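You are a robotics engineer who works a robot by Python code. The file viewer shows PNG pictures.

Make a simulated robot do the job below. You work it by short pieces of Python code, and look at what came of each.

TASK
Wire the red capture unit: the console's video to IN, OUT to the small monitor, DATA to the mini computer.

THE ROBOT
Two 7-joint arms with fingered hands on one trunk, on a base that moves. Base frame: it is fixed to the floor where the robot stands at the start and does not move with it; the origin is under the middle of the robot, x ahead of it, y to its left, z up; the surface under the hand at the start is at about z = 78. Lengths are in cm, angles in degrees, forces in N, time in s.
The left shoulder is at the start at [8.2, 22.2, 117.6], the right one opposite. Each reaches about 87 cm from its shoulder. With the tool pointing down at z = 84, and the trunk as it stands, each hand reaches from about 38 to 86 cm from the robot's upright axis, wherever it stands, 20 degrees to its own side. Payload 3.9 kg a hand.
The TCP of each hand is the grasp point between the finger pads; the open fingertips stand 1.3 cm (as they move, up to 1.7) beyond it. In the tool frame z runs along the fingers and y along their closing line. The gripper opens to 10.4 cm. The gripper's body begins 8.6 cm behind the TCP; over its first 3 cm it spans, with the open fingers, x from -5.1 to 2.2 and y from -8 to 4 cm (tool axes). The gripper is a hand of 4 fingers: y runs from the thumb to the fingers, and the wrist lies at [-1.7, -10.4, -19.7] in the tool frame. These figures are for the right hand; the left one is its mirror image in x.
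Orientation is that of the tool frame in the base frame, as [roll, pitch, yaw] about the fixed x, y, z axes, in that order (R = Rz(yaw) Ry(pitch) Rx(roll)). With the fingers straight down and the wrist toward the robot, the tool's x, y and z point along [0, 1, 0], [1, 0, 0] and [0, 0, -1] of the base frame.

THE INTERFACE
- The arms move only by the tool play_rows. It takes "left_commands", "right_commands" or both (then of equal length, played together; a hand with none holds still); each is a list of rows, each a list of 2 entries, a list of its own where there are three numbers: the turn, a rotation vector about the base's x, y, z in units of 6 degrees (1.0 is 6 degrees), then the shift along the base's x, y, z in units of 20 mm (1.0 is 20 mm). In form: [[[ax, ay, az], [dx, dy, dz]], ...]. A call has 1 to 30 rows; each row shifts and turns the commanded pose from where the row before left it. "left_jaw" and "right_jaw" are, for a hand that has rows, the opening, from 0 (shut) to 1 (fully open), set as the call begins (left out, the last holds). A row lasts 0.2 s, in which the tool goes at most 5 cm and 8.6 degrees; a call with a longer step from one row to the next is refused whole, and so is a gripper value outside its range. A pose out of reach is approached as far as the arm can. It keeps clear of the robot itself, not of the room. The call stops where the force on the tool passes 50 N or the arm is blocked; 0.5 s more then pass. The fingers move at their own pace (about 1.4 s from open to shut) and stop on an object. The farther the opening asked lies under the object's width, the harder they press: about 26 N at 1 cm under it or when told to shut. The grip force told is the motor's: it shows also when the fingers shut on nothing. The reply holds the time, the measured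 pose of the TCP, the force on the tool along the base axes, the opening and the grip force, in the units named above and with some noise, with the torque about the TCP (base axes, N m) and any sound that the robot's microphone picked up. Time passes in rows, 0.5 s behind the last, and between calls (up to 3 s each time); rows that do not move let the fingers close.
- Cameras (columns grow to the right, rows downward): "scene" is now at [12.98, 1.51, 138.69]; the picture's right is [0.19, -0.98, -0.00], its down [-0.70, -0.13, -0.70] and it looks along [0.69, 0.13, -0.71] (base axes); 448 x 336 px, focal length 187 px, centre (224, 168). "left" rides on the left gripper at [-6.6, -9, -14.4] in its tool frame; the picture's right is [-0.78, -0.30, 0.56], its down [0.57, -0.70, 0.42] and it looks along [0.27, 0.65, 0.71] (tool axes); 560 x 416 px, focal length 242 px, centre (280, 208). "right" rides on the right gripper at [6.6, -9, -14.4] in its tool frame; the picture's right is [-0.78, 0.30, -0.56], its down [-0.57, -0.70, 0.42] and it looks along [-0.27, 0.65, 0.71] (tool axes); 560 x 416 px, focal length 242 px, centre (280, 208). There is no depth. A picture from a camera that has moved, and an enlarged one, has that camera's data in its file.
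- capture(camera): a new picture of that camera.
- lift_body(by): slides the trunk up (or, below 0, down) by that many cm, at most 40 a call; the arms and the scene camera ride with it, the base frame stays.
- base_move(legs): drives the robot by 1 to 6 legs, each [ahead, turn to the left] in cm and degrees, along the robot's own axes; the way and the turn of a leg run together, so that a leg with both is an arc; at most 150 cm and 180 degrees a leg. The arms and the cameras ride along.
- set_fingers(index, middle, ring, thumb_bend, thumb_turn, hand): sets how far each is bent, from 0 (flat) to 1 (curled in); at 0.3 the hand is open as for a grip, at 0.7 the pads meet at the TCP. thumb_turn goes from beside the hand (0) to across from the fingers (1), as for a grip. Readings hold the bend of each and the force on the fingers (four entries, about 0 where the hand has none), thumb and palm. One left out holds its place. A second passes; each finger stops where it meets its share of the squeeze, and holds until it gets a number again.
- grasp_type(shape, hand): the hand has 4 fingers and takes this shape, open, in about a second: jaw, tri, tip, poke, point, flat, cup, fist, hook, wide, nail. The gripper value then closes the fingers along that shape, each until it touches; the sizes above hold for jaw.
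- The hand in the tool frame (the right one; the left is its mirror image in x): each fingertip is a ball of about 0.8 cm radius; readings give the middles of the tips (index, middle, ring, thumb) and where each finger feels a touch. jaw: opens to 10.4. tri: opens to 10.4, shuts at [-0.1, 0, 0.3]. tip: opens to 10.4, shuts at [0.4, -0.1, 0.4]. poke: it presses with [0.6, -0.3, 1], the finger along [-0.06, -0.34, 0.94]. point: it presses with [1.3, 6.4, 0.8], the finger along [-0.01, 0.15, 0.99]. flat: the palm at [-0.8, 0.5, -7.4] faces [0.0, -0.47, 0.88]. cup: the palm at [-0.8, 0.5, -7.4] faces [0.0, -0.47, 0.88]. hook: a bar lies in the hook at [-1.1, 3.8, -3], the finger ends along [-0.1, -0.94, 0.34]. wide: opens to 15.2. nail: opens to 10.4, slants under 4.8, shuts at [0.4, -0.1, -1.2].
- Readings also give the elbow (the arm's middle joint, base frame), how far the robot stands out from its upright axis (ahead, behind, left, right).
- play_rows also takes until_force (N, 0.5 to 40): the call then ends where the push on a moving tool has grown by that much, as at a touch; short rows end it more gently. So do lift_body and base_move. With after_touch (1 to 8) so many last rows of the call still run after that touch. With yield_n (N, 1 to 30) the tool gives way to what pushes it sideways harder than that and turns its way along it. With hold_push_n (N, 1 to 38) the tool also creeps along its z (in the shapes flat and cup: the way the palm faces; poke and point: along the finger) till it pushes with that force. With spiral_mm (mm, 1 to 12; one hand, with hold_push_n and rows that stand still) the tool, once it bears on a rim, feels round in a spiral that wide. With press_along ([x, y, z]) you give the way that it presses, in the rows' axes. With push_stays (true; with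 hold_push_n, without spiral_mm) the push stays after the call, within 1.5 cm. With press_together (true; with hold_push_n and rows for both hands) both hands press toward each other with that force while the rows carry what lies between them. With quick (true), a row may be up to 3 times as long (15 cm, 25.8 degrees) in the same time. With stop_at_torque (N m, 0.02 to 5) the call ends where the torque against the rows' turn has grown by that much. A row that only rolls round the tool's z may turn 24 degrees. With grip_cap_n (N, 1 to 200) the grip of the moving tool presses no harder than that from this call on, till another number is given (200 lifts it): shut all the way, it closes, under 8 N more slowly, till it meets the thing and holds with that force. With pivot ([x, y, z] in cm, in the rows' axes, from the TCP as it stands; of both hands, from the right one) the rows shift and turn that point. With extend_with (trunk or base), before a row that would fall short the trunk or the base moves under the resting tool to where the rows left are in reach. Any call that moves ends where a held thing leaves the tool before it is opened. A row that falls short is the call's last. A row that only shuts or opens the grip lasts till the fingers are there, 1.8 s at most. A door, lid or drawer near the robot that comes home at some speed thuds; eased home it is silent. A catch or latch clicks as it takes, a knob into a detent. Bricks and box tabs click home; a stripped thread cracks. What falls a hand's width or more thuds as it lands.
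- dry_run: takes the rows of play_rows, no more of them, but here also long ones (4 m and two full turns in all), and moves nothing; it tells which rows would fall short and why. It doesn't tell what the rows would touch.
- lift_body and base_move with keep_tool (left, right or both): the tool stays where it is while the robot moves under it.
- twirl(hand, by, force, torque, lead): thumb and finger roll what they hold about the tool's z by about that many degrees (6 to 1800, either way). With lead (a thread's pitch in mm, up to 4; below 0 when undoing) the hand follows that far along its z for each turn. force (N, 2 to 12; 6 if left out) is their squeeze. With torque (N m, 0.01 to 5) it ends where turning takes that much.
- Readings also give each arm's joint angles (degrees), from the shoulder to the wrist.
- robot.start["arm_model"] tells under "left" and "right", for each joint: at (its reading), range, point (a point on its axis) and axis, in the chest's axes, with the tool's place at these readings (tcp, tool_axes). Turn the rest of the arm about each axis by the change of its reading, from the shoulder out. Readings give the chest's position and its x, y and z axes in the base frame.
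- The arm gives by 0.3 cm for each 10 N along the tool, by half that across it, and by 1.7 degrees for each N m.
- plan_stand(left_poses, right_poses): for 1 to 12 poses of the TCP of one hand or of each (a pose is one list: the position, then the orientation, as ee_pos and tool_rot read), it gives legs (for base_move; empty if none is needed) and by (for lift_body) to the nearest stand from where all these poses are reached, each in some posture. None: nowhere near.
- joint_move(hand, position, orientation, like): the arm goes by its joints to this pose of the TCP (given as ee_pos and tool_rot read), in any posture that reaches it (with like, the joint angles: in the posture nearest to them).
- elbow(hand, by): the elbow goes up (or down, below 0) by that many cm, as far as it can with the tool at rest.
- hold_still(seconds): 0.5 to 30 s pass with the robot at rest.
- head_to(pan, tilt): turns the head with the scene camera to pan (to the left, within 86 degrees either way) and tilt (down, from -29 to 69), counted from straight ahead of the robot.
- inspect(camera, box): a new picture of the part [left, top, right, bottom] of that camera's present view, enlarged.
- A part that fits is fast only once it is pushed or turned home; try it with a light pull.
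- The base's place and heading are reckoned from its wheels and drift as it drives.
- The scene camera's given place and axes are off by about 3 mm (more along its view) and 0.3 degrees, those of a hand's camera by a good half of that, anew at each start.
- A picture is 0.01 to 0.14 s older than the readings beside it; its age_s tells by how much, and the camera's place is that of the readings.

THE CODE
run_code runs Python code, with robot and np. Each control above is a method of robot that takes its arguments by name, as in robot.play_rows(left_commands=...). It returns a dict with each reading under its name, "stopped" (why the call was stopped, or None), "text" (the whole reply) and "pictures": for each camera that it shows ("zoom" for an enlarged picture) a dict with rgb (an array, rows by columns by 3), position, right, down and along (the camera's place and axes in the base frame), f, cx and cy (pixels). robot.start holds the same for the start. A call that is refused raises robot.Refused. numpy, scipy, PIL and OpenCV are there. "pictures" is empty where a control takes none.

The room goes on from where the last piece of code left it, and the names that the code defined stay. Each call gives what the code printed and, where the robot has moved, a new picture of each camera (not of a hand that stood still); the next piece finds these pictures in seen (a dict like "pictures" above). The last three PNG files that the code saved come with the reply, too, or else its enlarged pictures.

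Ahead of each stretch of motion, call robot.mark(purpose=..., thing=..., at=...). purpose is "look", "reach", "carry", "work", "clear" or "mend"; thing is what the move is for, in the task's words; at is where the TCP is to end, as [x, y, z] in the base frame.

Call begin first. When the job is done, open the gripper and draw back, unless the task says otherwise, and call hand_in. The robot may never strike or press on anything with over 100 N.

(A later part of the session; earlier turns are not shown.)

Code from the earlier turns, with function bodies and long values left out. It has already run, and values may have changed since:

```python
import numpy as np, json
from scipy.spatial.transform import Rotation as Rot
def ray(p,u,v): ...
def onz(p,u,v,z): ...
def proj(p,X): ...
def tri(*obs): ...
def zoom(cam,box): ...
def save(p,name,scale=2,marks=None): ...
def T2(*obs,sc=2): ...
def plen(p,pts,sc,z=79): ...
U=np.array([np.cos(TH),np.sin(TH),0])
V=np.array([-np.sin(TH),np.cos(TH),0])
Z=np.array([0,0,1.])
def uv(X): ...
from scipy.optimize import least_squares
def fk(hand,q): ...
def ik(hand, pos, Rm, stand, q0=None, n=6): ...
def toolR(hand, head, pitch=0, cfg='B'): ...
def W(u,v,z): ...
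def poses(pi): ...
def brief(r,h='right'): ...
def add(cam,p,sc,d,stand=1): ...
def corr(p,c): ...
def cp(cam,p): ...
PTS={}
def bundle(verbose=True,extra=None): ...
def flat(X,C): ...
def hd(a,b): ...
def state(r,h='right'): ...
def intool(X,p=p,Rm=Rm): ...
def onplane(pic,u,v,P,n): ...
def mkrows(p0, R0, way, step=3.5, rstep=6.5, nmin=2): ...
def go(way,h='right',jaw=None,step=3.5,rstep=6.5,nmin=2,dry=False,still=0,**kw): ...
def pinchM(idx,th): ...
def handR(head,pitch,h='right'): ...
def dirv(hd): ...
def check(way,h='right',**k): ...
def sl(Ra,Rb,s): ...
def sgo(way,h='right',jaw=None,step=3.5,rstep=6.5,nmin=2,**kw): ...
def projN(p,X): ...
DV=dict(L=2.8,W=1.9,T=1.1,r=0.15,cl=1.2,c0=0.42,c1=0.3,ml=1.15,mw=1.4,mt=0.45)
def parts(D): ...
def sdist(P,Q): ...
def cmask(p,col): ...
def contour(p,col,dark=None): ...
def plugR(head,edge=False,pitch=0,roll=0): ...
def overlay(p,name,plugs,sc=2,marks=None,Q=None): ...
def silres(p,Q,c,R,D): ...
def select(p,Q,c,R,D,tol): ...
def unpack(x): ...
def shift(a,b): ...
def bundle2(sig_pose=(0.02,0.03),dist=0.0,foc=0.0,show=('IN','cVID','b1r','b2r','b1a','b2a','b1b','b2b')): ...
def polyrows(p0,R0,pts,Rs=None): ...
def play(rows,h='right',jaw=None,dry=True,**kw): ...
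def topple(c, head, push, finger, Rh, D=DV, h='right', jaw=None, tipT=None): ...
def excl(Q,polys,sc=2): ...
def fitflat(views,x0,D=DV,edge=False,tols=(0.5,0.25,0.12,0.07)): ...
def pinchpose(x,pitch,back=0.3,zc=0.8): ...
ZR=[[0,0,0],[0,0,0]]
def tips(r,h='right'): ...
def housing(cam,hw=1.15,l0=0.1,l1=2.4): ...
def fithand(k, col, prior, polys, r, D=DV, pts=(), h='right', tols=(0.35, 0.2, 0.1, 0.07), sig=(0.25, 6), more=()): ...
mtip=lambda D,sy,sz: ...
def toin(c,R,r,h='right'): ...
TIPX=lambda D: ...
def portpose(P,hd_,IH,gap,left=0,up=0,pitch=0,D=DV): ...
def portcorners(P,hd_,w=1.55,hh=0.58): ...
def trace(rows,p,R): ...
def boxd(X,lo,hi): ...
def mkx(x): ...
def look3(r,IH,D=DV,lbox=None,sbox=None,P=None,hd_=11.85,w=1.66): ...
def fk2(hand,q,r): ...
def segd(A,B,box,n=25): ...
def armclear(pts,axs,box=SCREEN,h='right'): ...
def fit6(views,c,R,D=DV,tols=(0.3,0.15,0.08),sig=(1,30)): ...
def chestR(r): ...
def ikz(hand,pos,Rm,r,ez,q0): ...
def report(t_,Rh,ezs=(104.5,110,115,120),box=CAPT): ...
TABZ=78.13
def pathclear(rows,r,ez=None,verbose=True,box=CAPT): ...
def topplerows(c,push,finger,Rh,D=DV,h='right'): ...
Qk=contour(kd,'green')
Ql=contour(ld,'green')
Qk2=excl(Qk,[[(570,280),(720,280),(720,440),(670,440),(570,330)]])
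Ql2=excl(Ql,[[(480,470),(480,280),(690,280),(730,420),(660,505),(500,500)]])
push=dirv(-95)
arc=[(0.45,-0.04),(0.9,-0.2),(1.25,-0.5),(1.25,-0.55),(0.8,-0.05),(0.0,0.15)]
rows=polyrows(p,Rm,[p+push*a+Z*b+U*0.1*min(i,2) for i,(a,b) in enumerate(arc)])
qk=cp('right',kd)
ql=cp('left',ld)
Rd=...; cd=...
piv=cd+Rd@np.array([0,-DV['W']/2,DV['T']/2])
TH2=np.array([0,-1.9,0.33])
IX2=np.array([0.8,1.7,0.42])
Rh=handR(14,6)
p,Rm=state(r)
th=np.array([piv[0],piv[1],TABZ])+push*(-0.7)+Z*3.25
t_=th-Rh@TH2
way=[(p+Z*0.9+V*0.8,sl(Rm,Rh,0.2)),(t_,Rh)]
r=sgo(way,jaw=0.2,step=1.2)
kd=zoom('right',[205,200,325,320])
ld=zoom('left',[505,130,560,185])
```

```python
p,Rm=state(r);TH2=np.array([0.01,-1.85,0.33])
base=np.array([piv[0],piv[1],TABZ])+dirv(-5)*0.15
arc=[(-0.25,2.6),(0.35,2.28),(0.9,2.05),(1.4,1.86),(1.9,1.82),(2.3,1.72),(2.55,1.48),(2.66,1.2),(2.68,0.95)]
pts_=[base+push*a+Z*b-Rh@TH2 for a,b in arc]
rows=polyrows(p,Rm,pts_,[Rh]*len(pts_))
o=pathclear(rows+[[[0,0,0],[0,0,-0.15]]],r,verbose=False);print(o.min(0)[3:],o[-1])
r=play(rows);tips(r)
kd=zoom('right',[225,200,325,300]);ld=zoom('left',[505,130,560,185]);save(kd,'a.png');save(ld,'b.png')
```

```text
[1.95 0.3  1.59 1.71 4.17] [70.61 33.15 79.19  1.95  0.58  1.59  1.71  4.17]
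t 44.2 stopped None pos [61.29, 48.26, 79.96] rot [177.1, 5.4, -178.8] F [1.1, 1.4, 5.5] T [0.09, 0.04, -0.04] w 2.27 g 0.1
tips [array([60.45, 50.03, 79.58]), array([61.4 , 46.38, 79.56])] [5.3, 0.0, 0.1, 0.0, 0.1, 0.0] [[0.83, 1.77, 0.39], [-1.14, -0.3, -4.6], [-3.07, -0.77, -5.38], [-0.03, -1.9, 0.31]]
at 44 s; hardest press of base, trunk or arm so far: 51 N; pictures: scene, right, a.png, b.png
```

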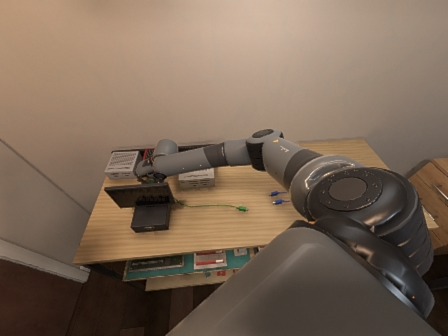

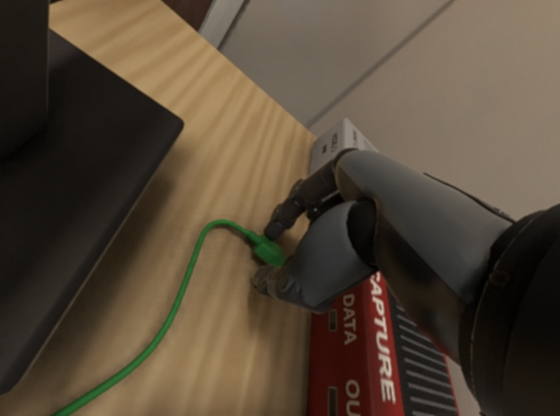

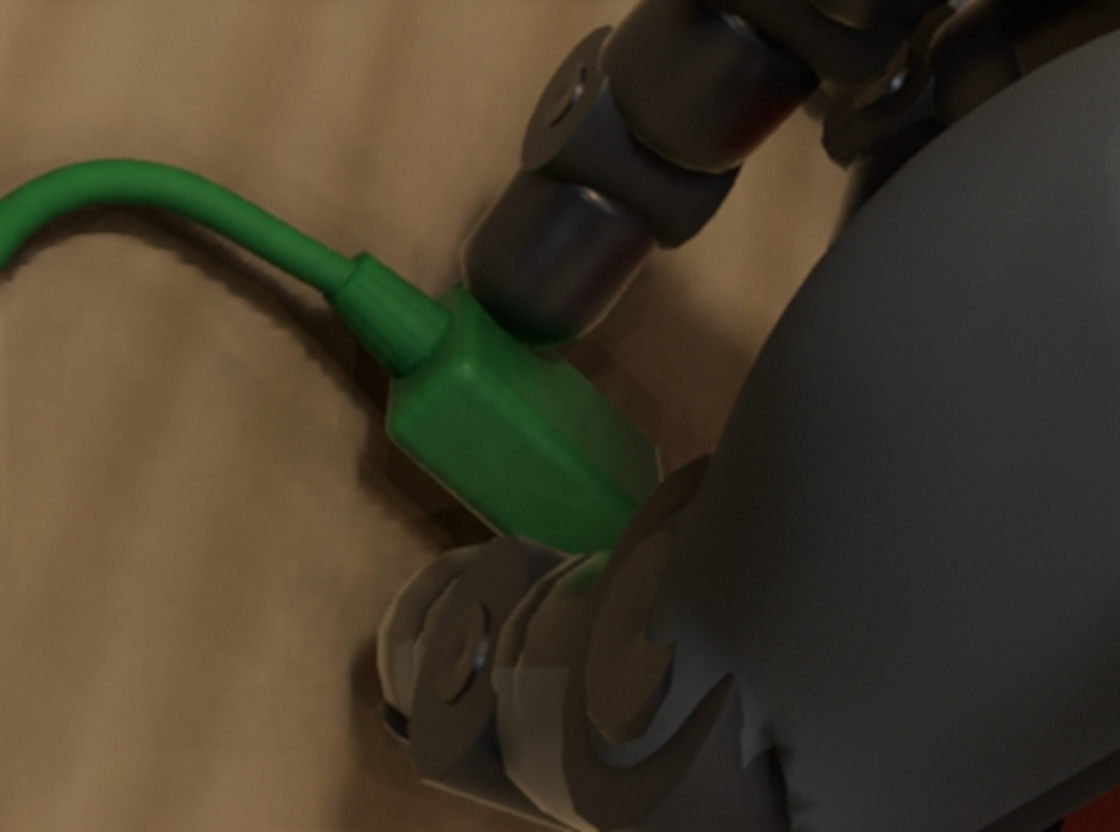

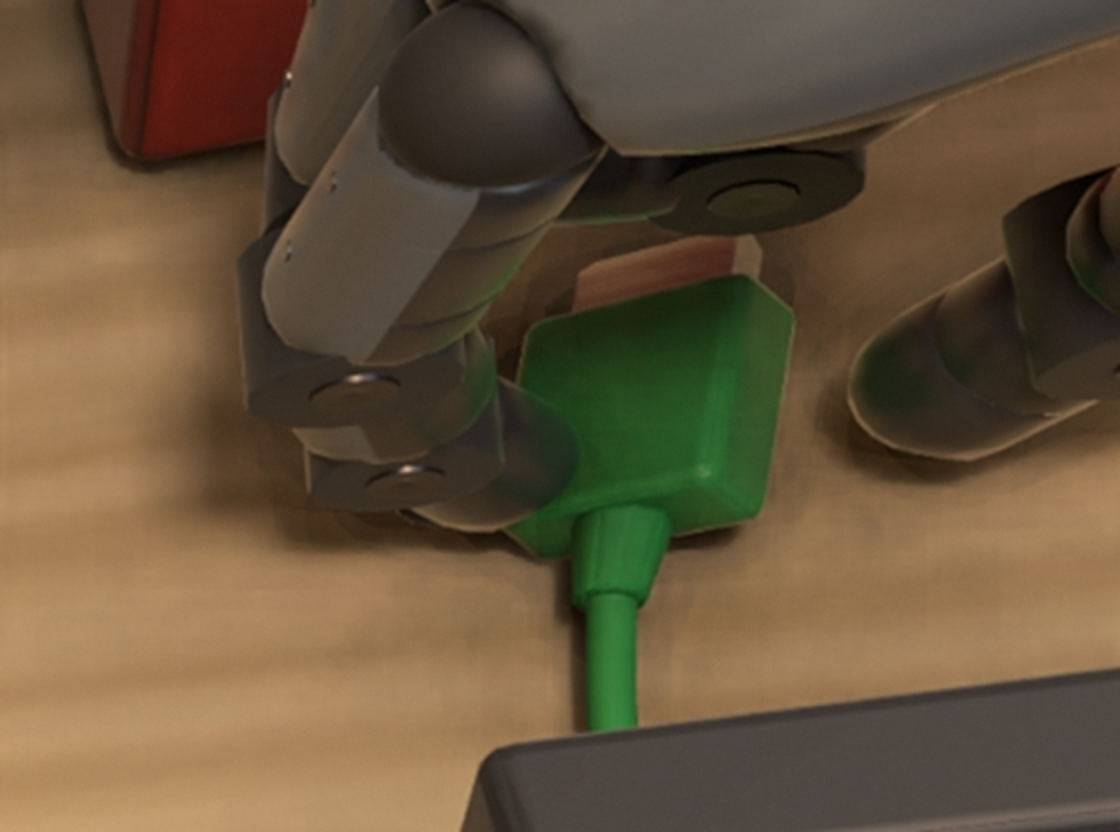

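```python
qk=cp('right',kd);ql=cp('left',ld)
cd,Rd=fit6([(qk,excl(contour(kd,'green'),[[(465,280),(620,280),(620,360),(520,355)],[(480,525),(600,540),(660,440),(760,440),(760,700),(480,700)]])),(ql,excl(contour(ld,'green'),[[(300,200),(520,200),(520,370),(600,420),(590,500),(510,535),(300,535)]]))],cd,Rd,tols=(0.25,0.12,0.07))
piv=cd+Rd@np.array([0,-DV['W']/2,DV['T']/2]);print('pivot',piv)
p,Rm=state(r)
CMD=pts_[-1].copy();print('commanded',CMD,'measured',p)
TH3=np.array([0.0,-1.55,0.32])
base=np.array([piv[0],piv[1],TABZ])+dirv(-5)*0.1
arc=[(2.45,1.9),(1.9,2.9),(0.9,3.15),(0.0,2.9),(0.1,2.4),(0.7,2.12),(1.3,1.88),(1.85,1.80),(2.25,1.76),(2.38,1.62)]
pts_=[base+push*a+Z*b-Rh@TH3 for a,b in arc]
rows=polyrows(CMD,Rh,pts_,[Rh]*len(pts_))
o=pathclear(polyrows(p,Rm,pts_),r,verbose=False);print(o.min(0)[3:])
r=play(rows+[ZR],jaw=0.138);tips(r);print(pts_[-1],r.get('right_mean force'))
kd=zoom('right',[225,200,325,300]);ld=zoom('left',[505,130,560,185]);save(kd,'a.png');save(ld,'b.png')
```

```text
dx [-0.18 -0.01  0.22  5.62 -0.48  0.76] sd [0.01 0.   0.01 0.5  0.37 0.19] c [61.28 48.59 79.31] hpr [ -4.29   0.21 147.41] lowest 78.39655204427991
pivot [61.33 49.12 78.34]
commanded [61.35 48.18 79.49] measured [61.29 48.26 79.96]
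[1.75 0.47 1.56 1.69 4.04]
t 46.4 stopped None pos [61.23, 48.21, 80.22] rot [177.4, 5.3, -178.8] F [0.2, 0.8, 1.7] T [0.01, 0.03, 0.01] w 1.4 g 0.1
tips [array([60.42, 49.72, 79.77]), array([61.25, 46.64, 79.83])] [0.8, 0.0, 0.0, 0.1, 0.0, 0.0] [[0.82, 1.51, 0.44], [-1.14, -0.3, -4.6], [-3.07, -0.77, -5.38], [0.05, -1.59, 0.32]]
[61.14 48.27 80.14] None
at 46 s; hardest press of base, trunk or arm so far: 51 N; pictures: scene, right, a.png, b.png
```

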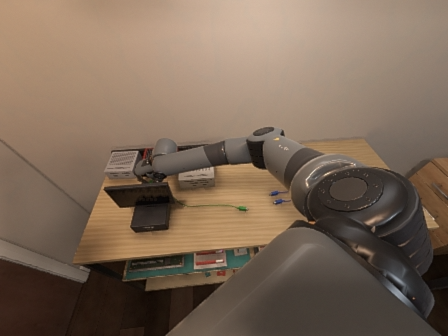

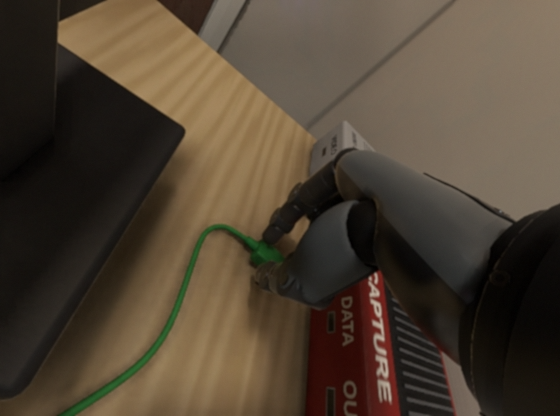

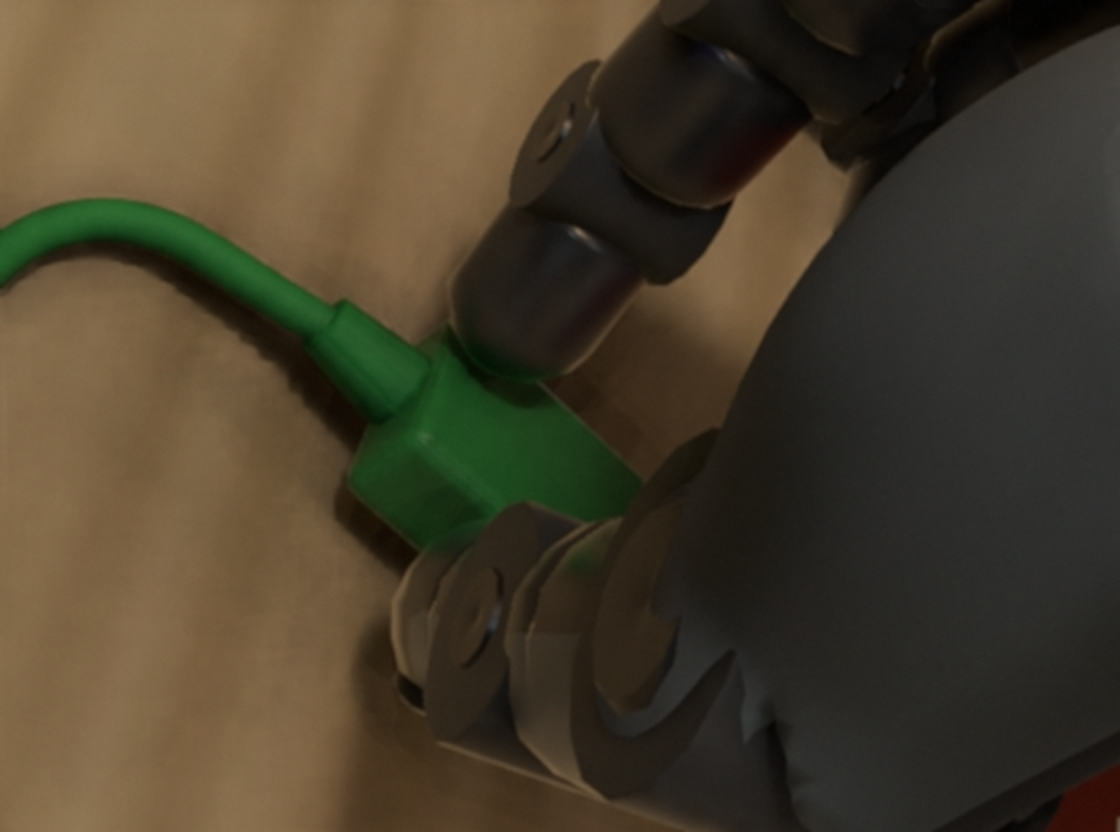

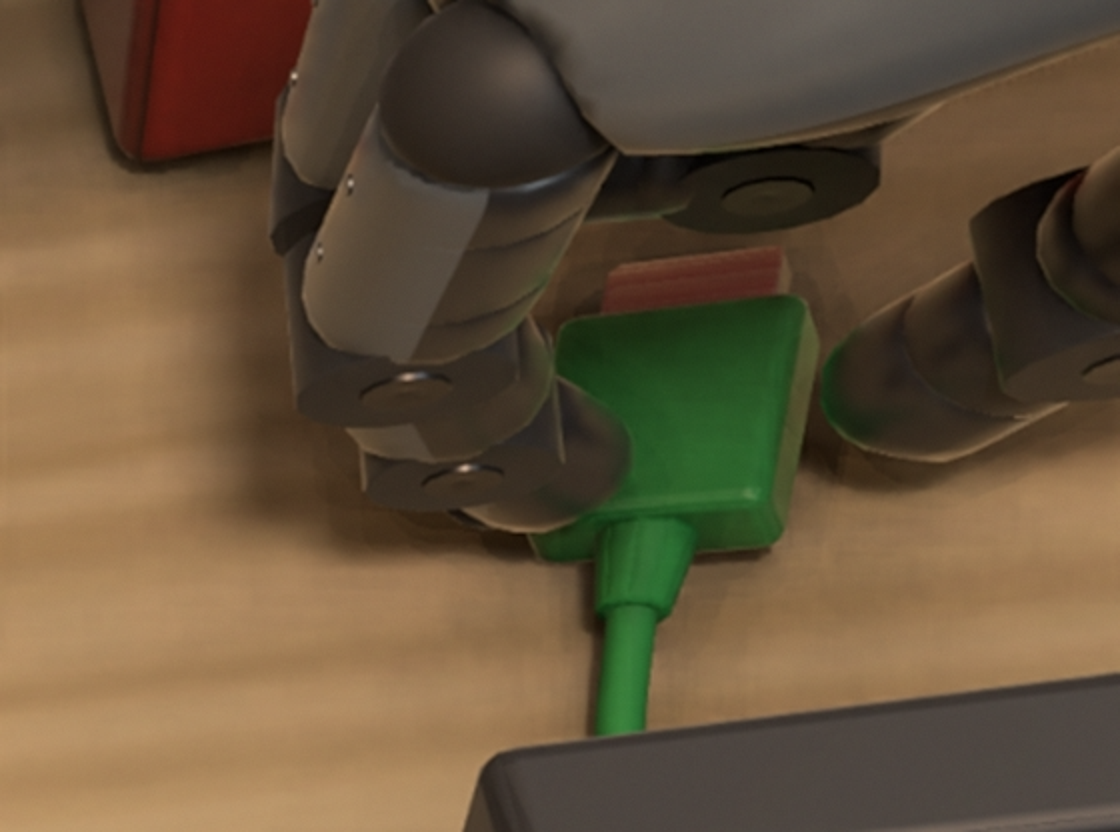

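```python
qk=cp('right',kd);ql=cp('left',ld)
Qk=excl(contour(kd,'green'),[[(445,300),(620,280),(620,360),(535,392),(470,385)],[(415,535),(480,500),(620,505),(650,440),(760,440),(760,700),(400,700)]])
Ql=excl(contour(ld,'green'),[[(300,200),(550,200),(550,365),(650,420),(630,500),(530,538),(300,538)],[(820,300),(1100,300),(1100,500),(820,500)]])
cd,Rd=fit6([(qk,Qk),(ql,Ql)],np.array([61.4,48.25,78.9]),plugR(-4,roll=165),tols=(0.3,0.15,0.07))
p,Rm=state(r)
for i in (0,3): print('tip in plug',Rd.T@(p+Rm@np.array(r['right_fingertips'][i])-cd))
overlay(qk,'a.png',[(cd,Rd,DV)],Q=Qk,marks=[p+Rm@np.array(r['right_fingertips'][i]) for i in (0,3)]);overlay(ql,'b.png',[(cd,Rd,DV)],Q=Ql,marks=[p+Rm@np.array(r['right_fingertips'][i]) for i in (0,3)]+list(portcorners(PTS['IN'],11.85,1.66,0.71)))
print(r['text'][r['text'].find('right_ee'):])
```

```text
dx [-0.17  0.12  0.28 -1.77  0.13 -0.94] sd [0.01 0.   0.01 0.76 0.38 0.2 ] c [61.23 48.37 79.18] hpr [ -4.94   0.01 163.22] lowest 78.43659231619952
tip in plug [-0.93 -1.05 -0.94]
tip in plug [ 0.17  1.84 -0.12]
right_ee_pos: [61.23, 48.21, 80.22]
right_tool_rot: [177.4, 5.3, -178.8]
right_force: [0.2, 0.8, 1.7]
right_wrist_torque: [0.01, 0.03, 0.01]
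right_width: 1.4
right_gripper_force: 0.1
right_shape: tip
right_bend: [0.65, 0.93, 0.95, 0.65, 1.0]
right_finger forces: [0.8, 0.0, 0.0, 0.1, 0.0, 0.0]
right_fingertips: [[0.82, 1.51, 0.44], [-1.14, -0.3, -4.6], [-3.07, -0.77, -5.38], [0.05, -1.59, 0.32]]
right_touch: [[0.89, 1.23, 1.12], -, -, -]
right_joint angles: [53.1, 38.1, -73.7, 74.2, 58.9, -29.8, 5.4]
right_elbow: [53.69, 4.86, 111.71]
right joints allow a turn about the tool's z of: [120.0, -10.0]
trunk travel left (down, up): [-69.5, 24.5]
robot x, y, heading: [7.1, 6.85, 44.6]
stands out: [72.4, 23.9, 40.7, 40.9]
chest position: [7.25, 7.13, 124.13]
chest axes: [[0.7149, 0.6992, -0.0001], [-0.6992, 0.7149, -0.0001], [0.0, 0.0002, 1.0]]
head pan, tilt: [-37.9, 50.0]
hardest press of base, trunk or arm so far: 51 N
stops so far: 1
at 46 s; hardest press of base, trunk or arm so far: 51 N; pictures: a.png, b.png
```

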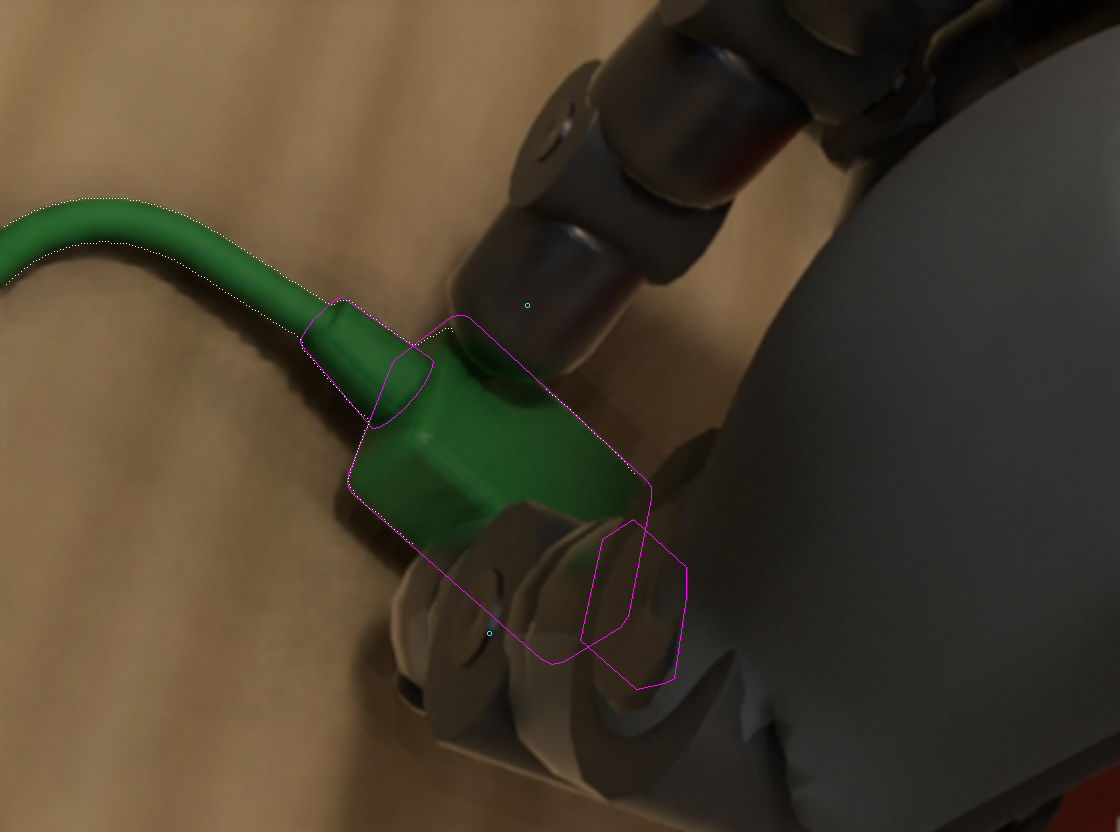

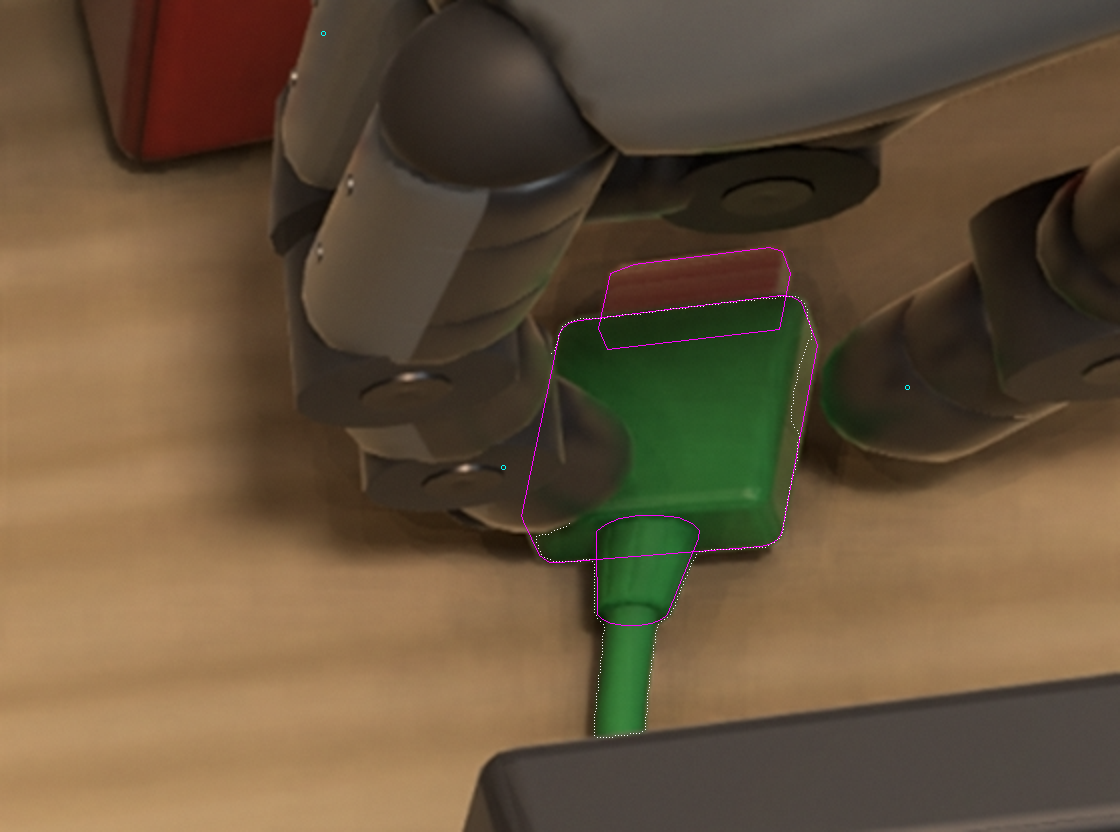

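```python
ka=zoom('right',[290,295,400,416]);kb=zoom('right',[295,120,365,172])
overlay(cp('right',ka),'a.png',[],marks=list(portcorners(PTS['DATA'],11.85,1.47,0.71))+list(portcorners(PTS['OUT'],11.85,1.66,0.71)))
overlay(cp('right',kb),'b.png',[],marks=list(portcorners(PTS['mVID'],9.6,1.66,0.71))+list(portcorners(PTS['mDATA'],9.6,1.47,0.71)))
lb=zoom('left',[440,100,560,190])
overlay(cp('left',lb),'c.png',[],marks=list(portcorners(PTS['IN'],11.85,1.66,0.71))+list(portcorners(PTS['mDATA'],9.6,1.47,0.71))+[PTS['mFR'],PTS['kFL']])
```

```text
at 46 s; hardest press of base, trunk or arm so far: 51 N; pictures: a.png, b.png, c.png
```

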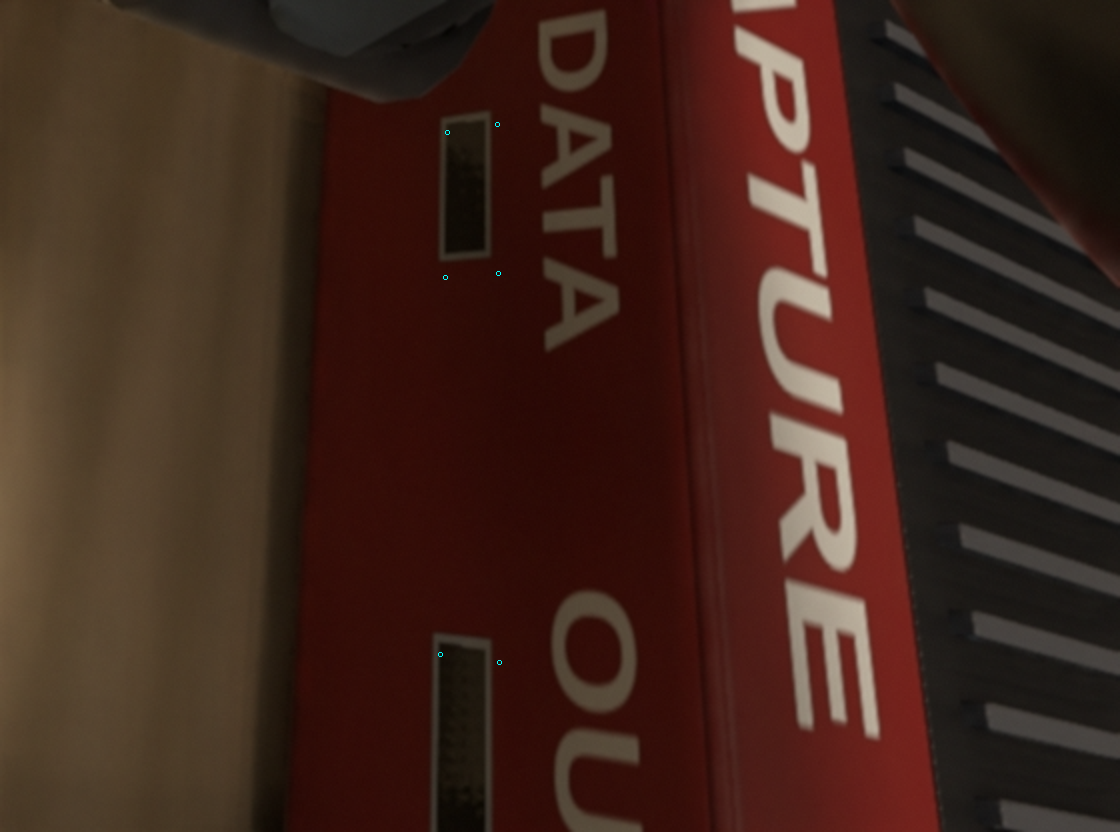

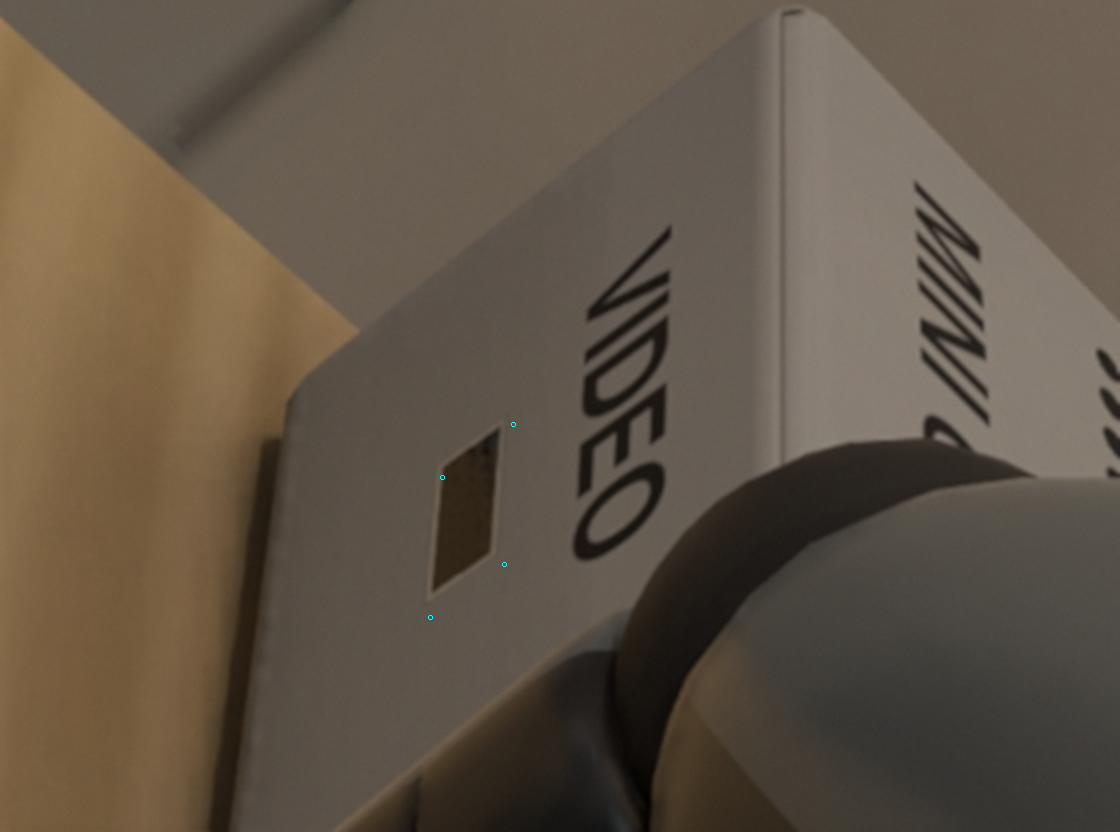

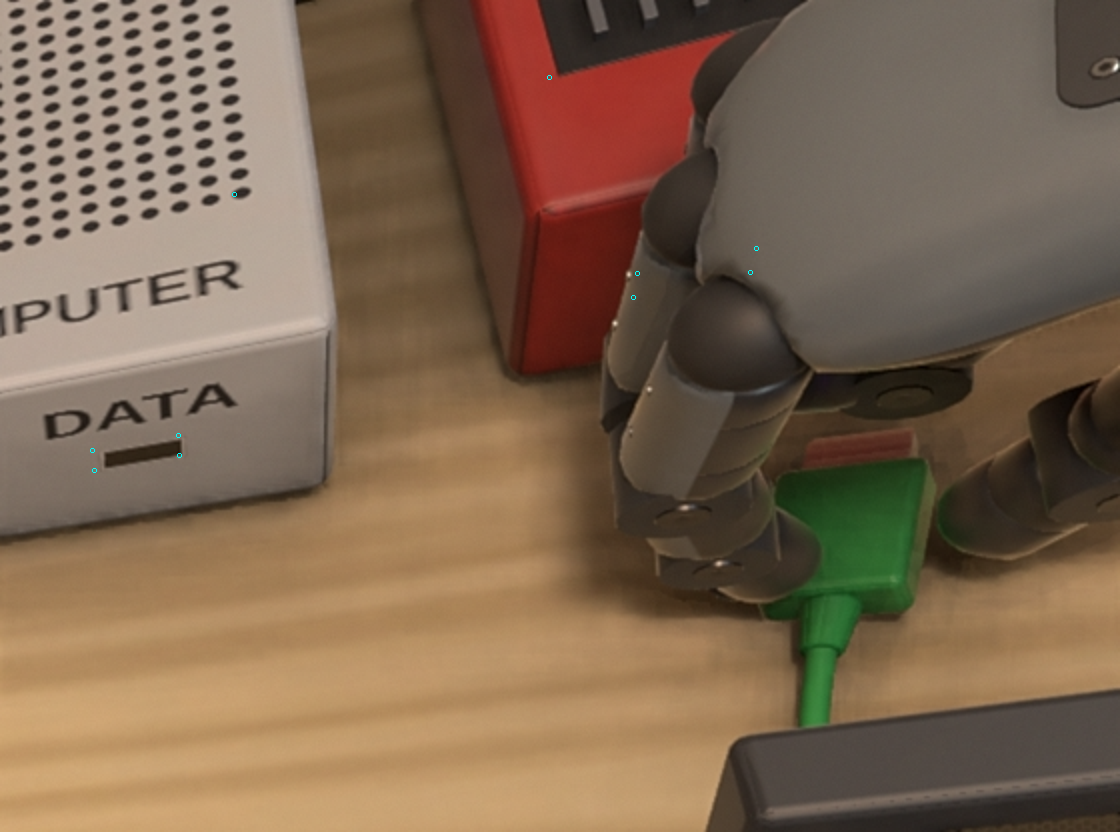

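```python
def fittable(q,Q,c,R,D=DV,tols=(0.3,0.15,0.07)):
    # plug resting on the table: x,y,heading,roll free
    h0,_,r0=Rot.from_matrix(R).as_euler('ZYX',degrees=True)
    def mk(x):
        R=plugR(x[2],roll=x[3]);z=TABZ+abs(R[2,1])*D['W']/2+abs(R[2,2])*D['T']/2
        return np.array([x[0],x[1],z]),R,D
    x=np.array([c[0],c[1],h0,r0])
    for tol in tols:
        QQ=select(q,Q,*mk(x),tol);f=lambda x:silres(q,QQ,*mk(x))
        x=least_squares(f,x,loss='soft_l1',f_scale=0.02,x_scale=[1,1,20,20],max_nfev=30).x
    print('fit',x,'sd %.3f'%np.std(f(x)),len(QQ));return mk(x)[:2]
cd,Rd=fittable(qk,Qk,cd+[0.2,0.2,0],Rd)
for i in (0,3): print('tip in plug',Rd.T@(p+Rm@np.array(r['right_fingertips'][i])-cd))
print('touch',Rd.T@(p+Rm@np.array(r['right_touch'][0])-cd))
piv=cd+Rd@np.array([0,-DV['W']/2,DV['T']/2]);print(piv)
overlay(qk,'a.png',[(cd,Rd,DV)],Q=Qk)
```

```text
fit [ 61.36  48.57  -4.97 164.78] sd 0.016 147
tip in plug [-1.04 -0.8  -1.13]
tip in plug [ 0.06  2.11 -0.39]
touch [-1.01 -0.74 -0.39]
[61.42 49.37 78.13]
at 46 s; hardest press of base, trunk or arm so far: 51 N; pictures: a.png
```

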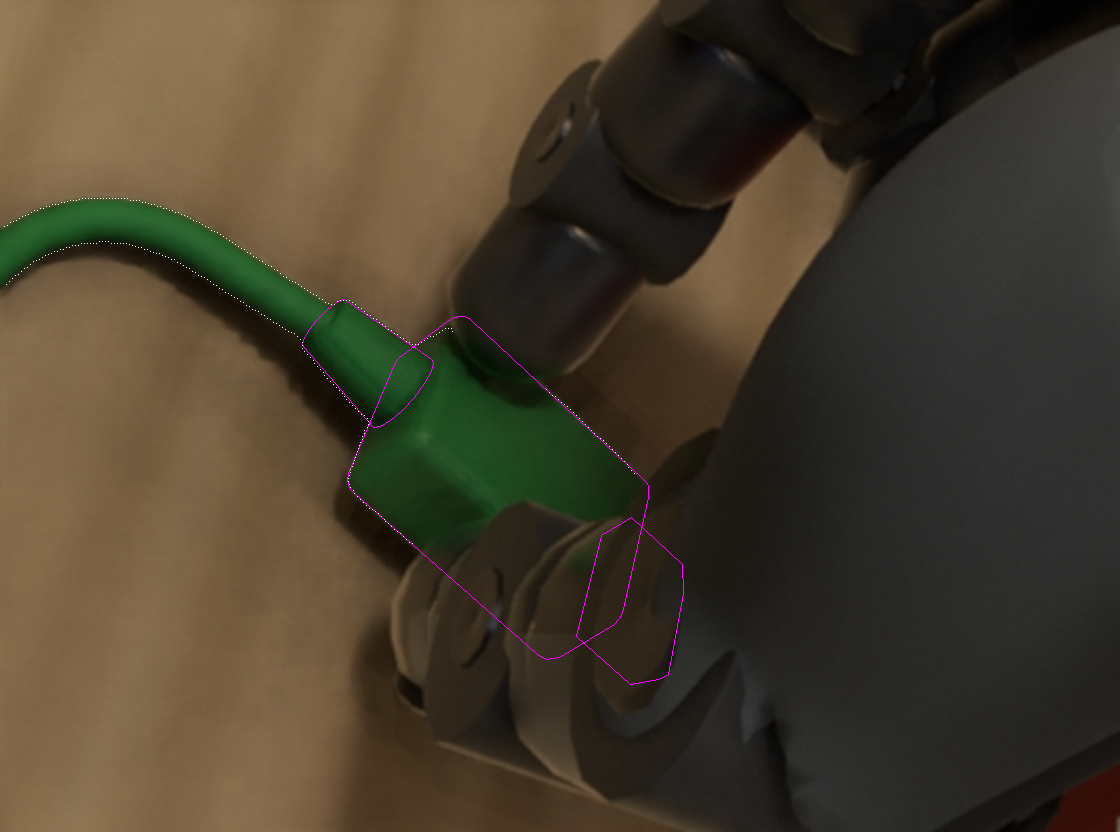

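```python
CMD=pts_[-1].copy();lf=dirv(85);fw=dirv(-5)
pts_=[CMD+Z*0.12,CMD+Z*0.14+lf*0.25+fw*0.05,CMD+Z*0.12+lf*0.5+fw*0.1,CMD-Z*0.1+lf*0.52+fw*0.1,CMD-Z*0.3+lf*0.52+fw*0.1]
r=play(polyrows(CMD,Rh,pts_)+[ZR,ZR],jaw=0.098,dry=False);CMD=pts_[-1];tips(r);print(CMD,r.get('right_mean force'),r.get('right_touch'))
kd=zoom('right',[225,200,325,300]);ld=zoom('left',[505,130,560,185]);save(kd,'a.png');save(ld,'b.png')
```

```text
t 47.7 stopped stopped in row 5 (right hand): the held thing left the tool; the commanded pose is now the measured one pos [61.31, 48.77, 80.3] rot [177.4, 5.3, -178.8] F [-0.9, 0.8, 2.5] T [-0.04, -0.01, 0.01] w 1.15 g 0.0
tips [array([60.43, 49.95, 79.92]), array([61.31, 47.61, 80.01])] [0.1, 0.1, 0.0, 0.0, 2.7, 0.1] [[0.89, 1.18, 0.35], [-1.14, -0.3, -4.6], [-3.07, -0.77, -5.38], [0.05, -1.17, 0.23]]
[61.29 48.78 79.84] None [None, None, None, [0.34, -1.58, 1.21]]
at 48 s; hardest press of base, trunk or arm so far: 51 N; pictures: scene, right, a.png, b.png
```

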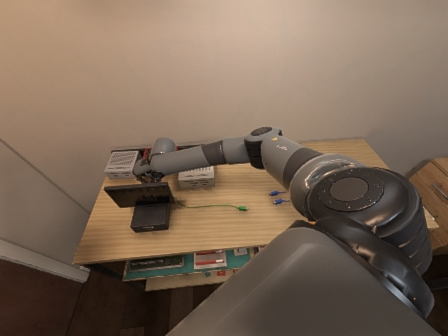

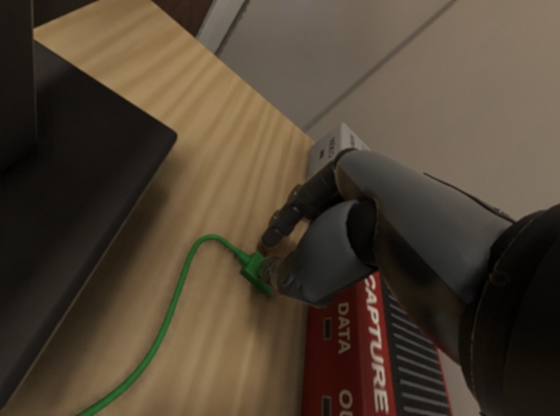

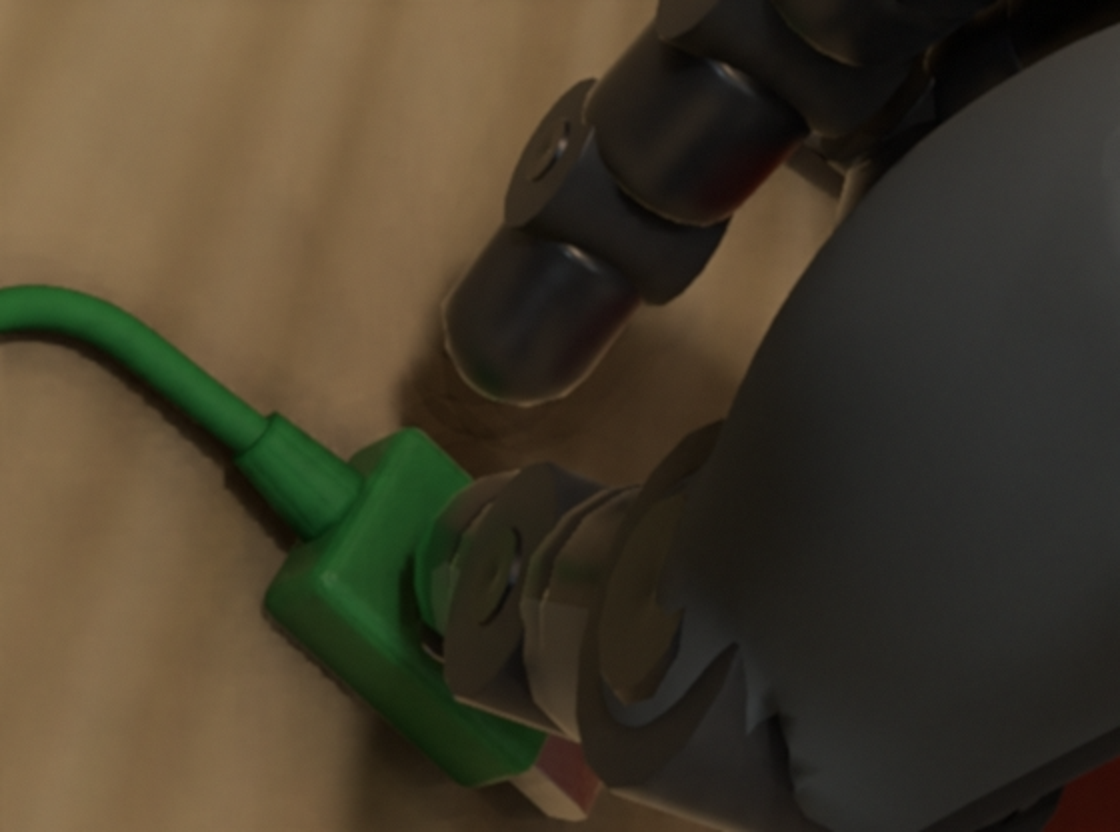

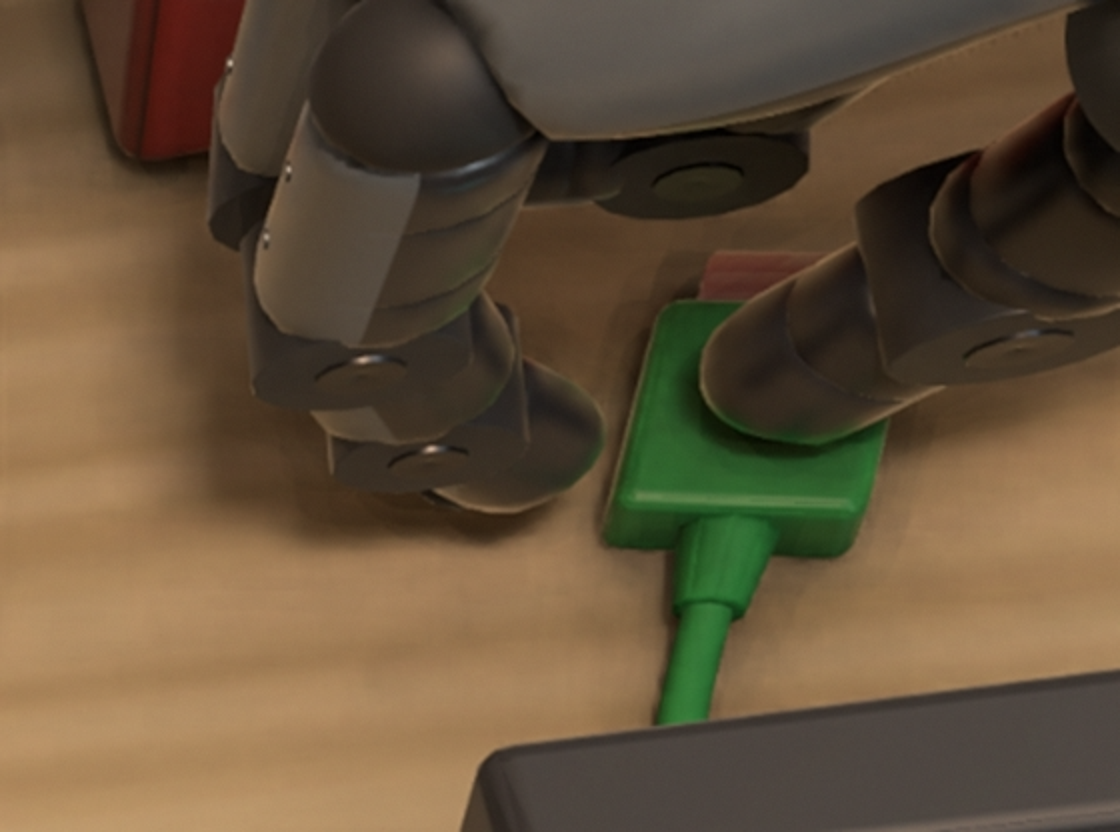

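```python
qk=cp('right',kd)
Qk=excl(contour(kd,'green'),[[(465,470),(700,400),(700,760),(545,745),(440,690),(405,600),(415,530)]])
cd,Rd=fittable(qk,Qk,np.array([61.4,47.6,0]),plugR(-7,roll=179))
p,Rm=state(r)
for i in (0,3): print('tip in plug',Rd.T@(p+Rm@np.array(r['right_fingertips'][i])-cd))
print('touch',Rd.T@(p+Rm@np.array(r['right_touch'][3])-cd),p+Rm@np.array(r['right_touch'][3]))
overlay(qk,'c.png',[(cd,Rd,DV)],Q=Qk)
rt=dirv(-97)
r=play(polyrows(p,Rm,[p+Z*0.3,p+Z*0.4+rt*0.4])+[ZR],dry=False);tips(r)
kd=zoom('right',[225,200,325,300]);ld=zoom('left',[505,130,560,185]);save(kd,'a.png');save(ld,'b.png')
```

```text
fit [ 61.45  47.66  -6.57 180.  ] sd 0.015 225
tip in plug [-1.28 -2.15 -1.26]
tip in plug [-0.13  0.07 -1.35]
touch [-0.28  0.45 -0.33] [61.12 47.24 78.99]
t 48.8 stopped None pos [61.26, 48.32, 80.64] rot [177.4, 5.3, -178.8] F [-0.5, -0.4, 0.4] T [0.02, -0.01, 0.01] w 1.21 g 0.1
tips [array([60.38, 49.5 , 80.26]), array([61.34, 46.91, 80.32])] [0.0, 0.1, 0.0, 0.0, 0.1, 0.1] [[0.89, 1.18, 0.35], [-1.14, -0.3, -4.6], [-3.07, -0.77, -5.38], [-0.02, -1.42, 0.26]]
at 49 s; hardest press of base, trunk or arm so far: 51 N; pictures: scene, right, c.png, a.png, b.png
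```

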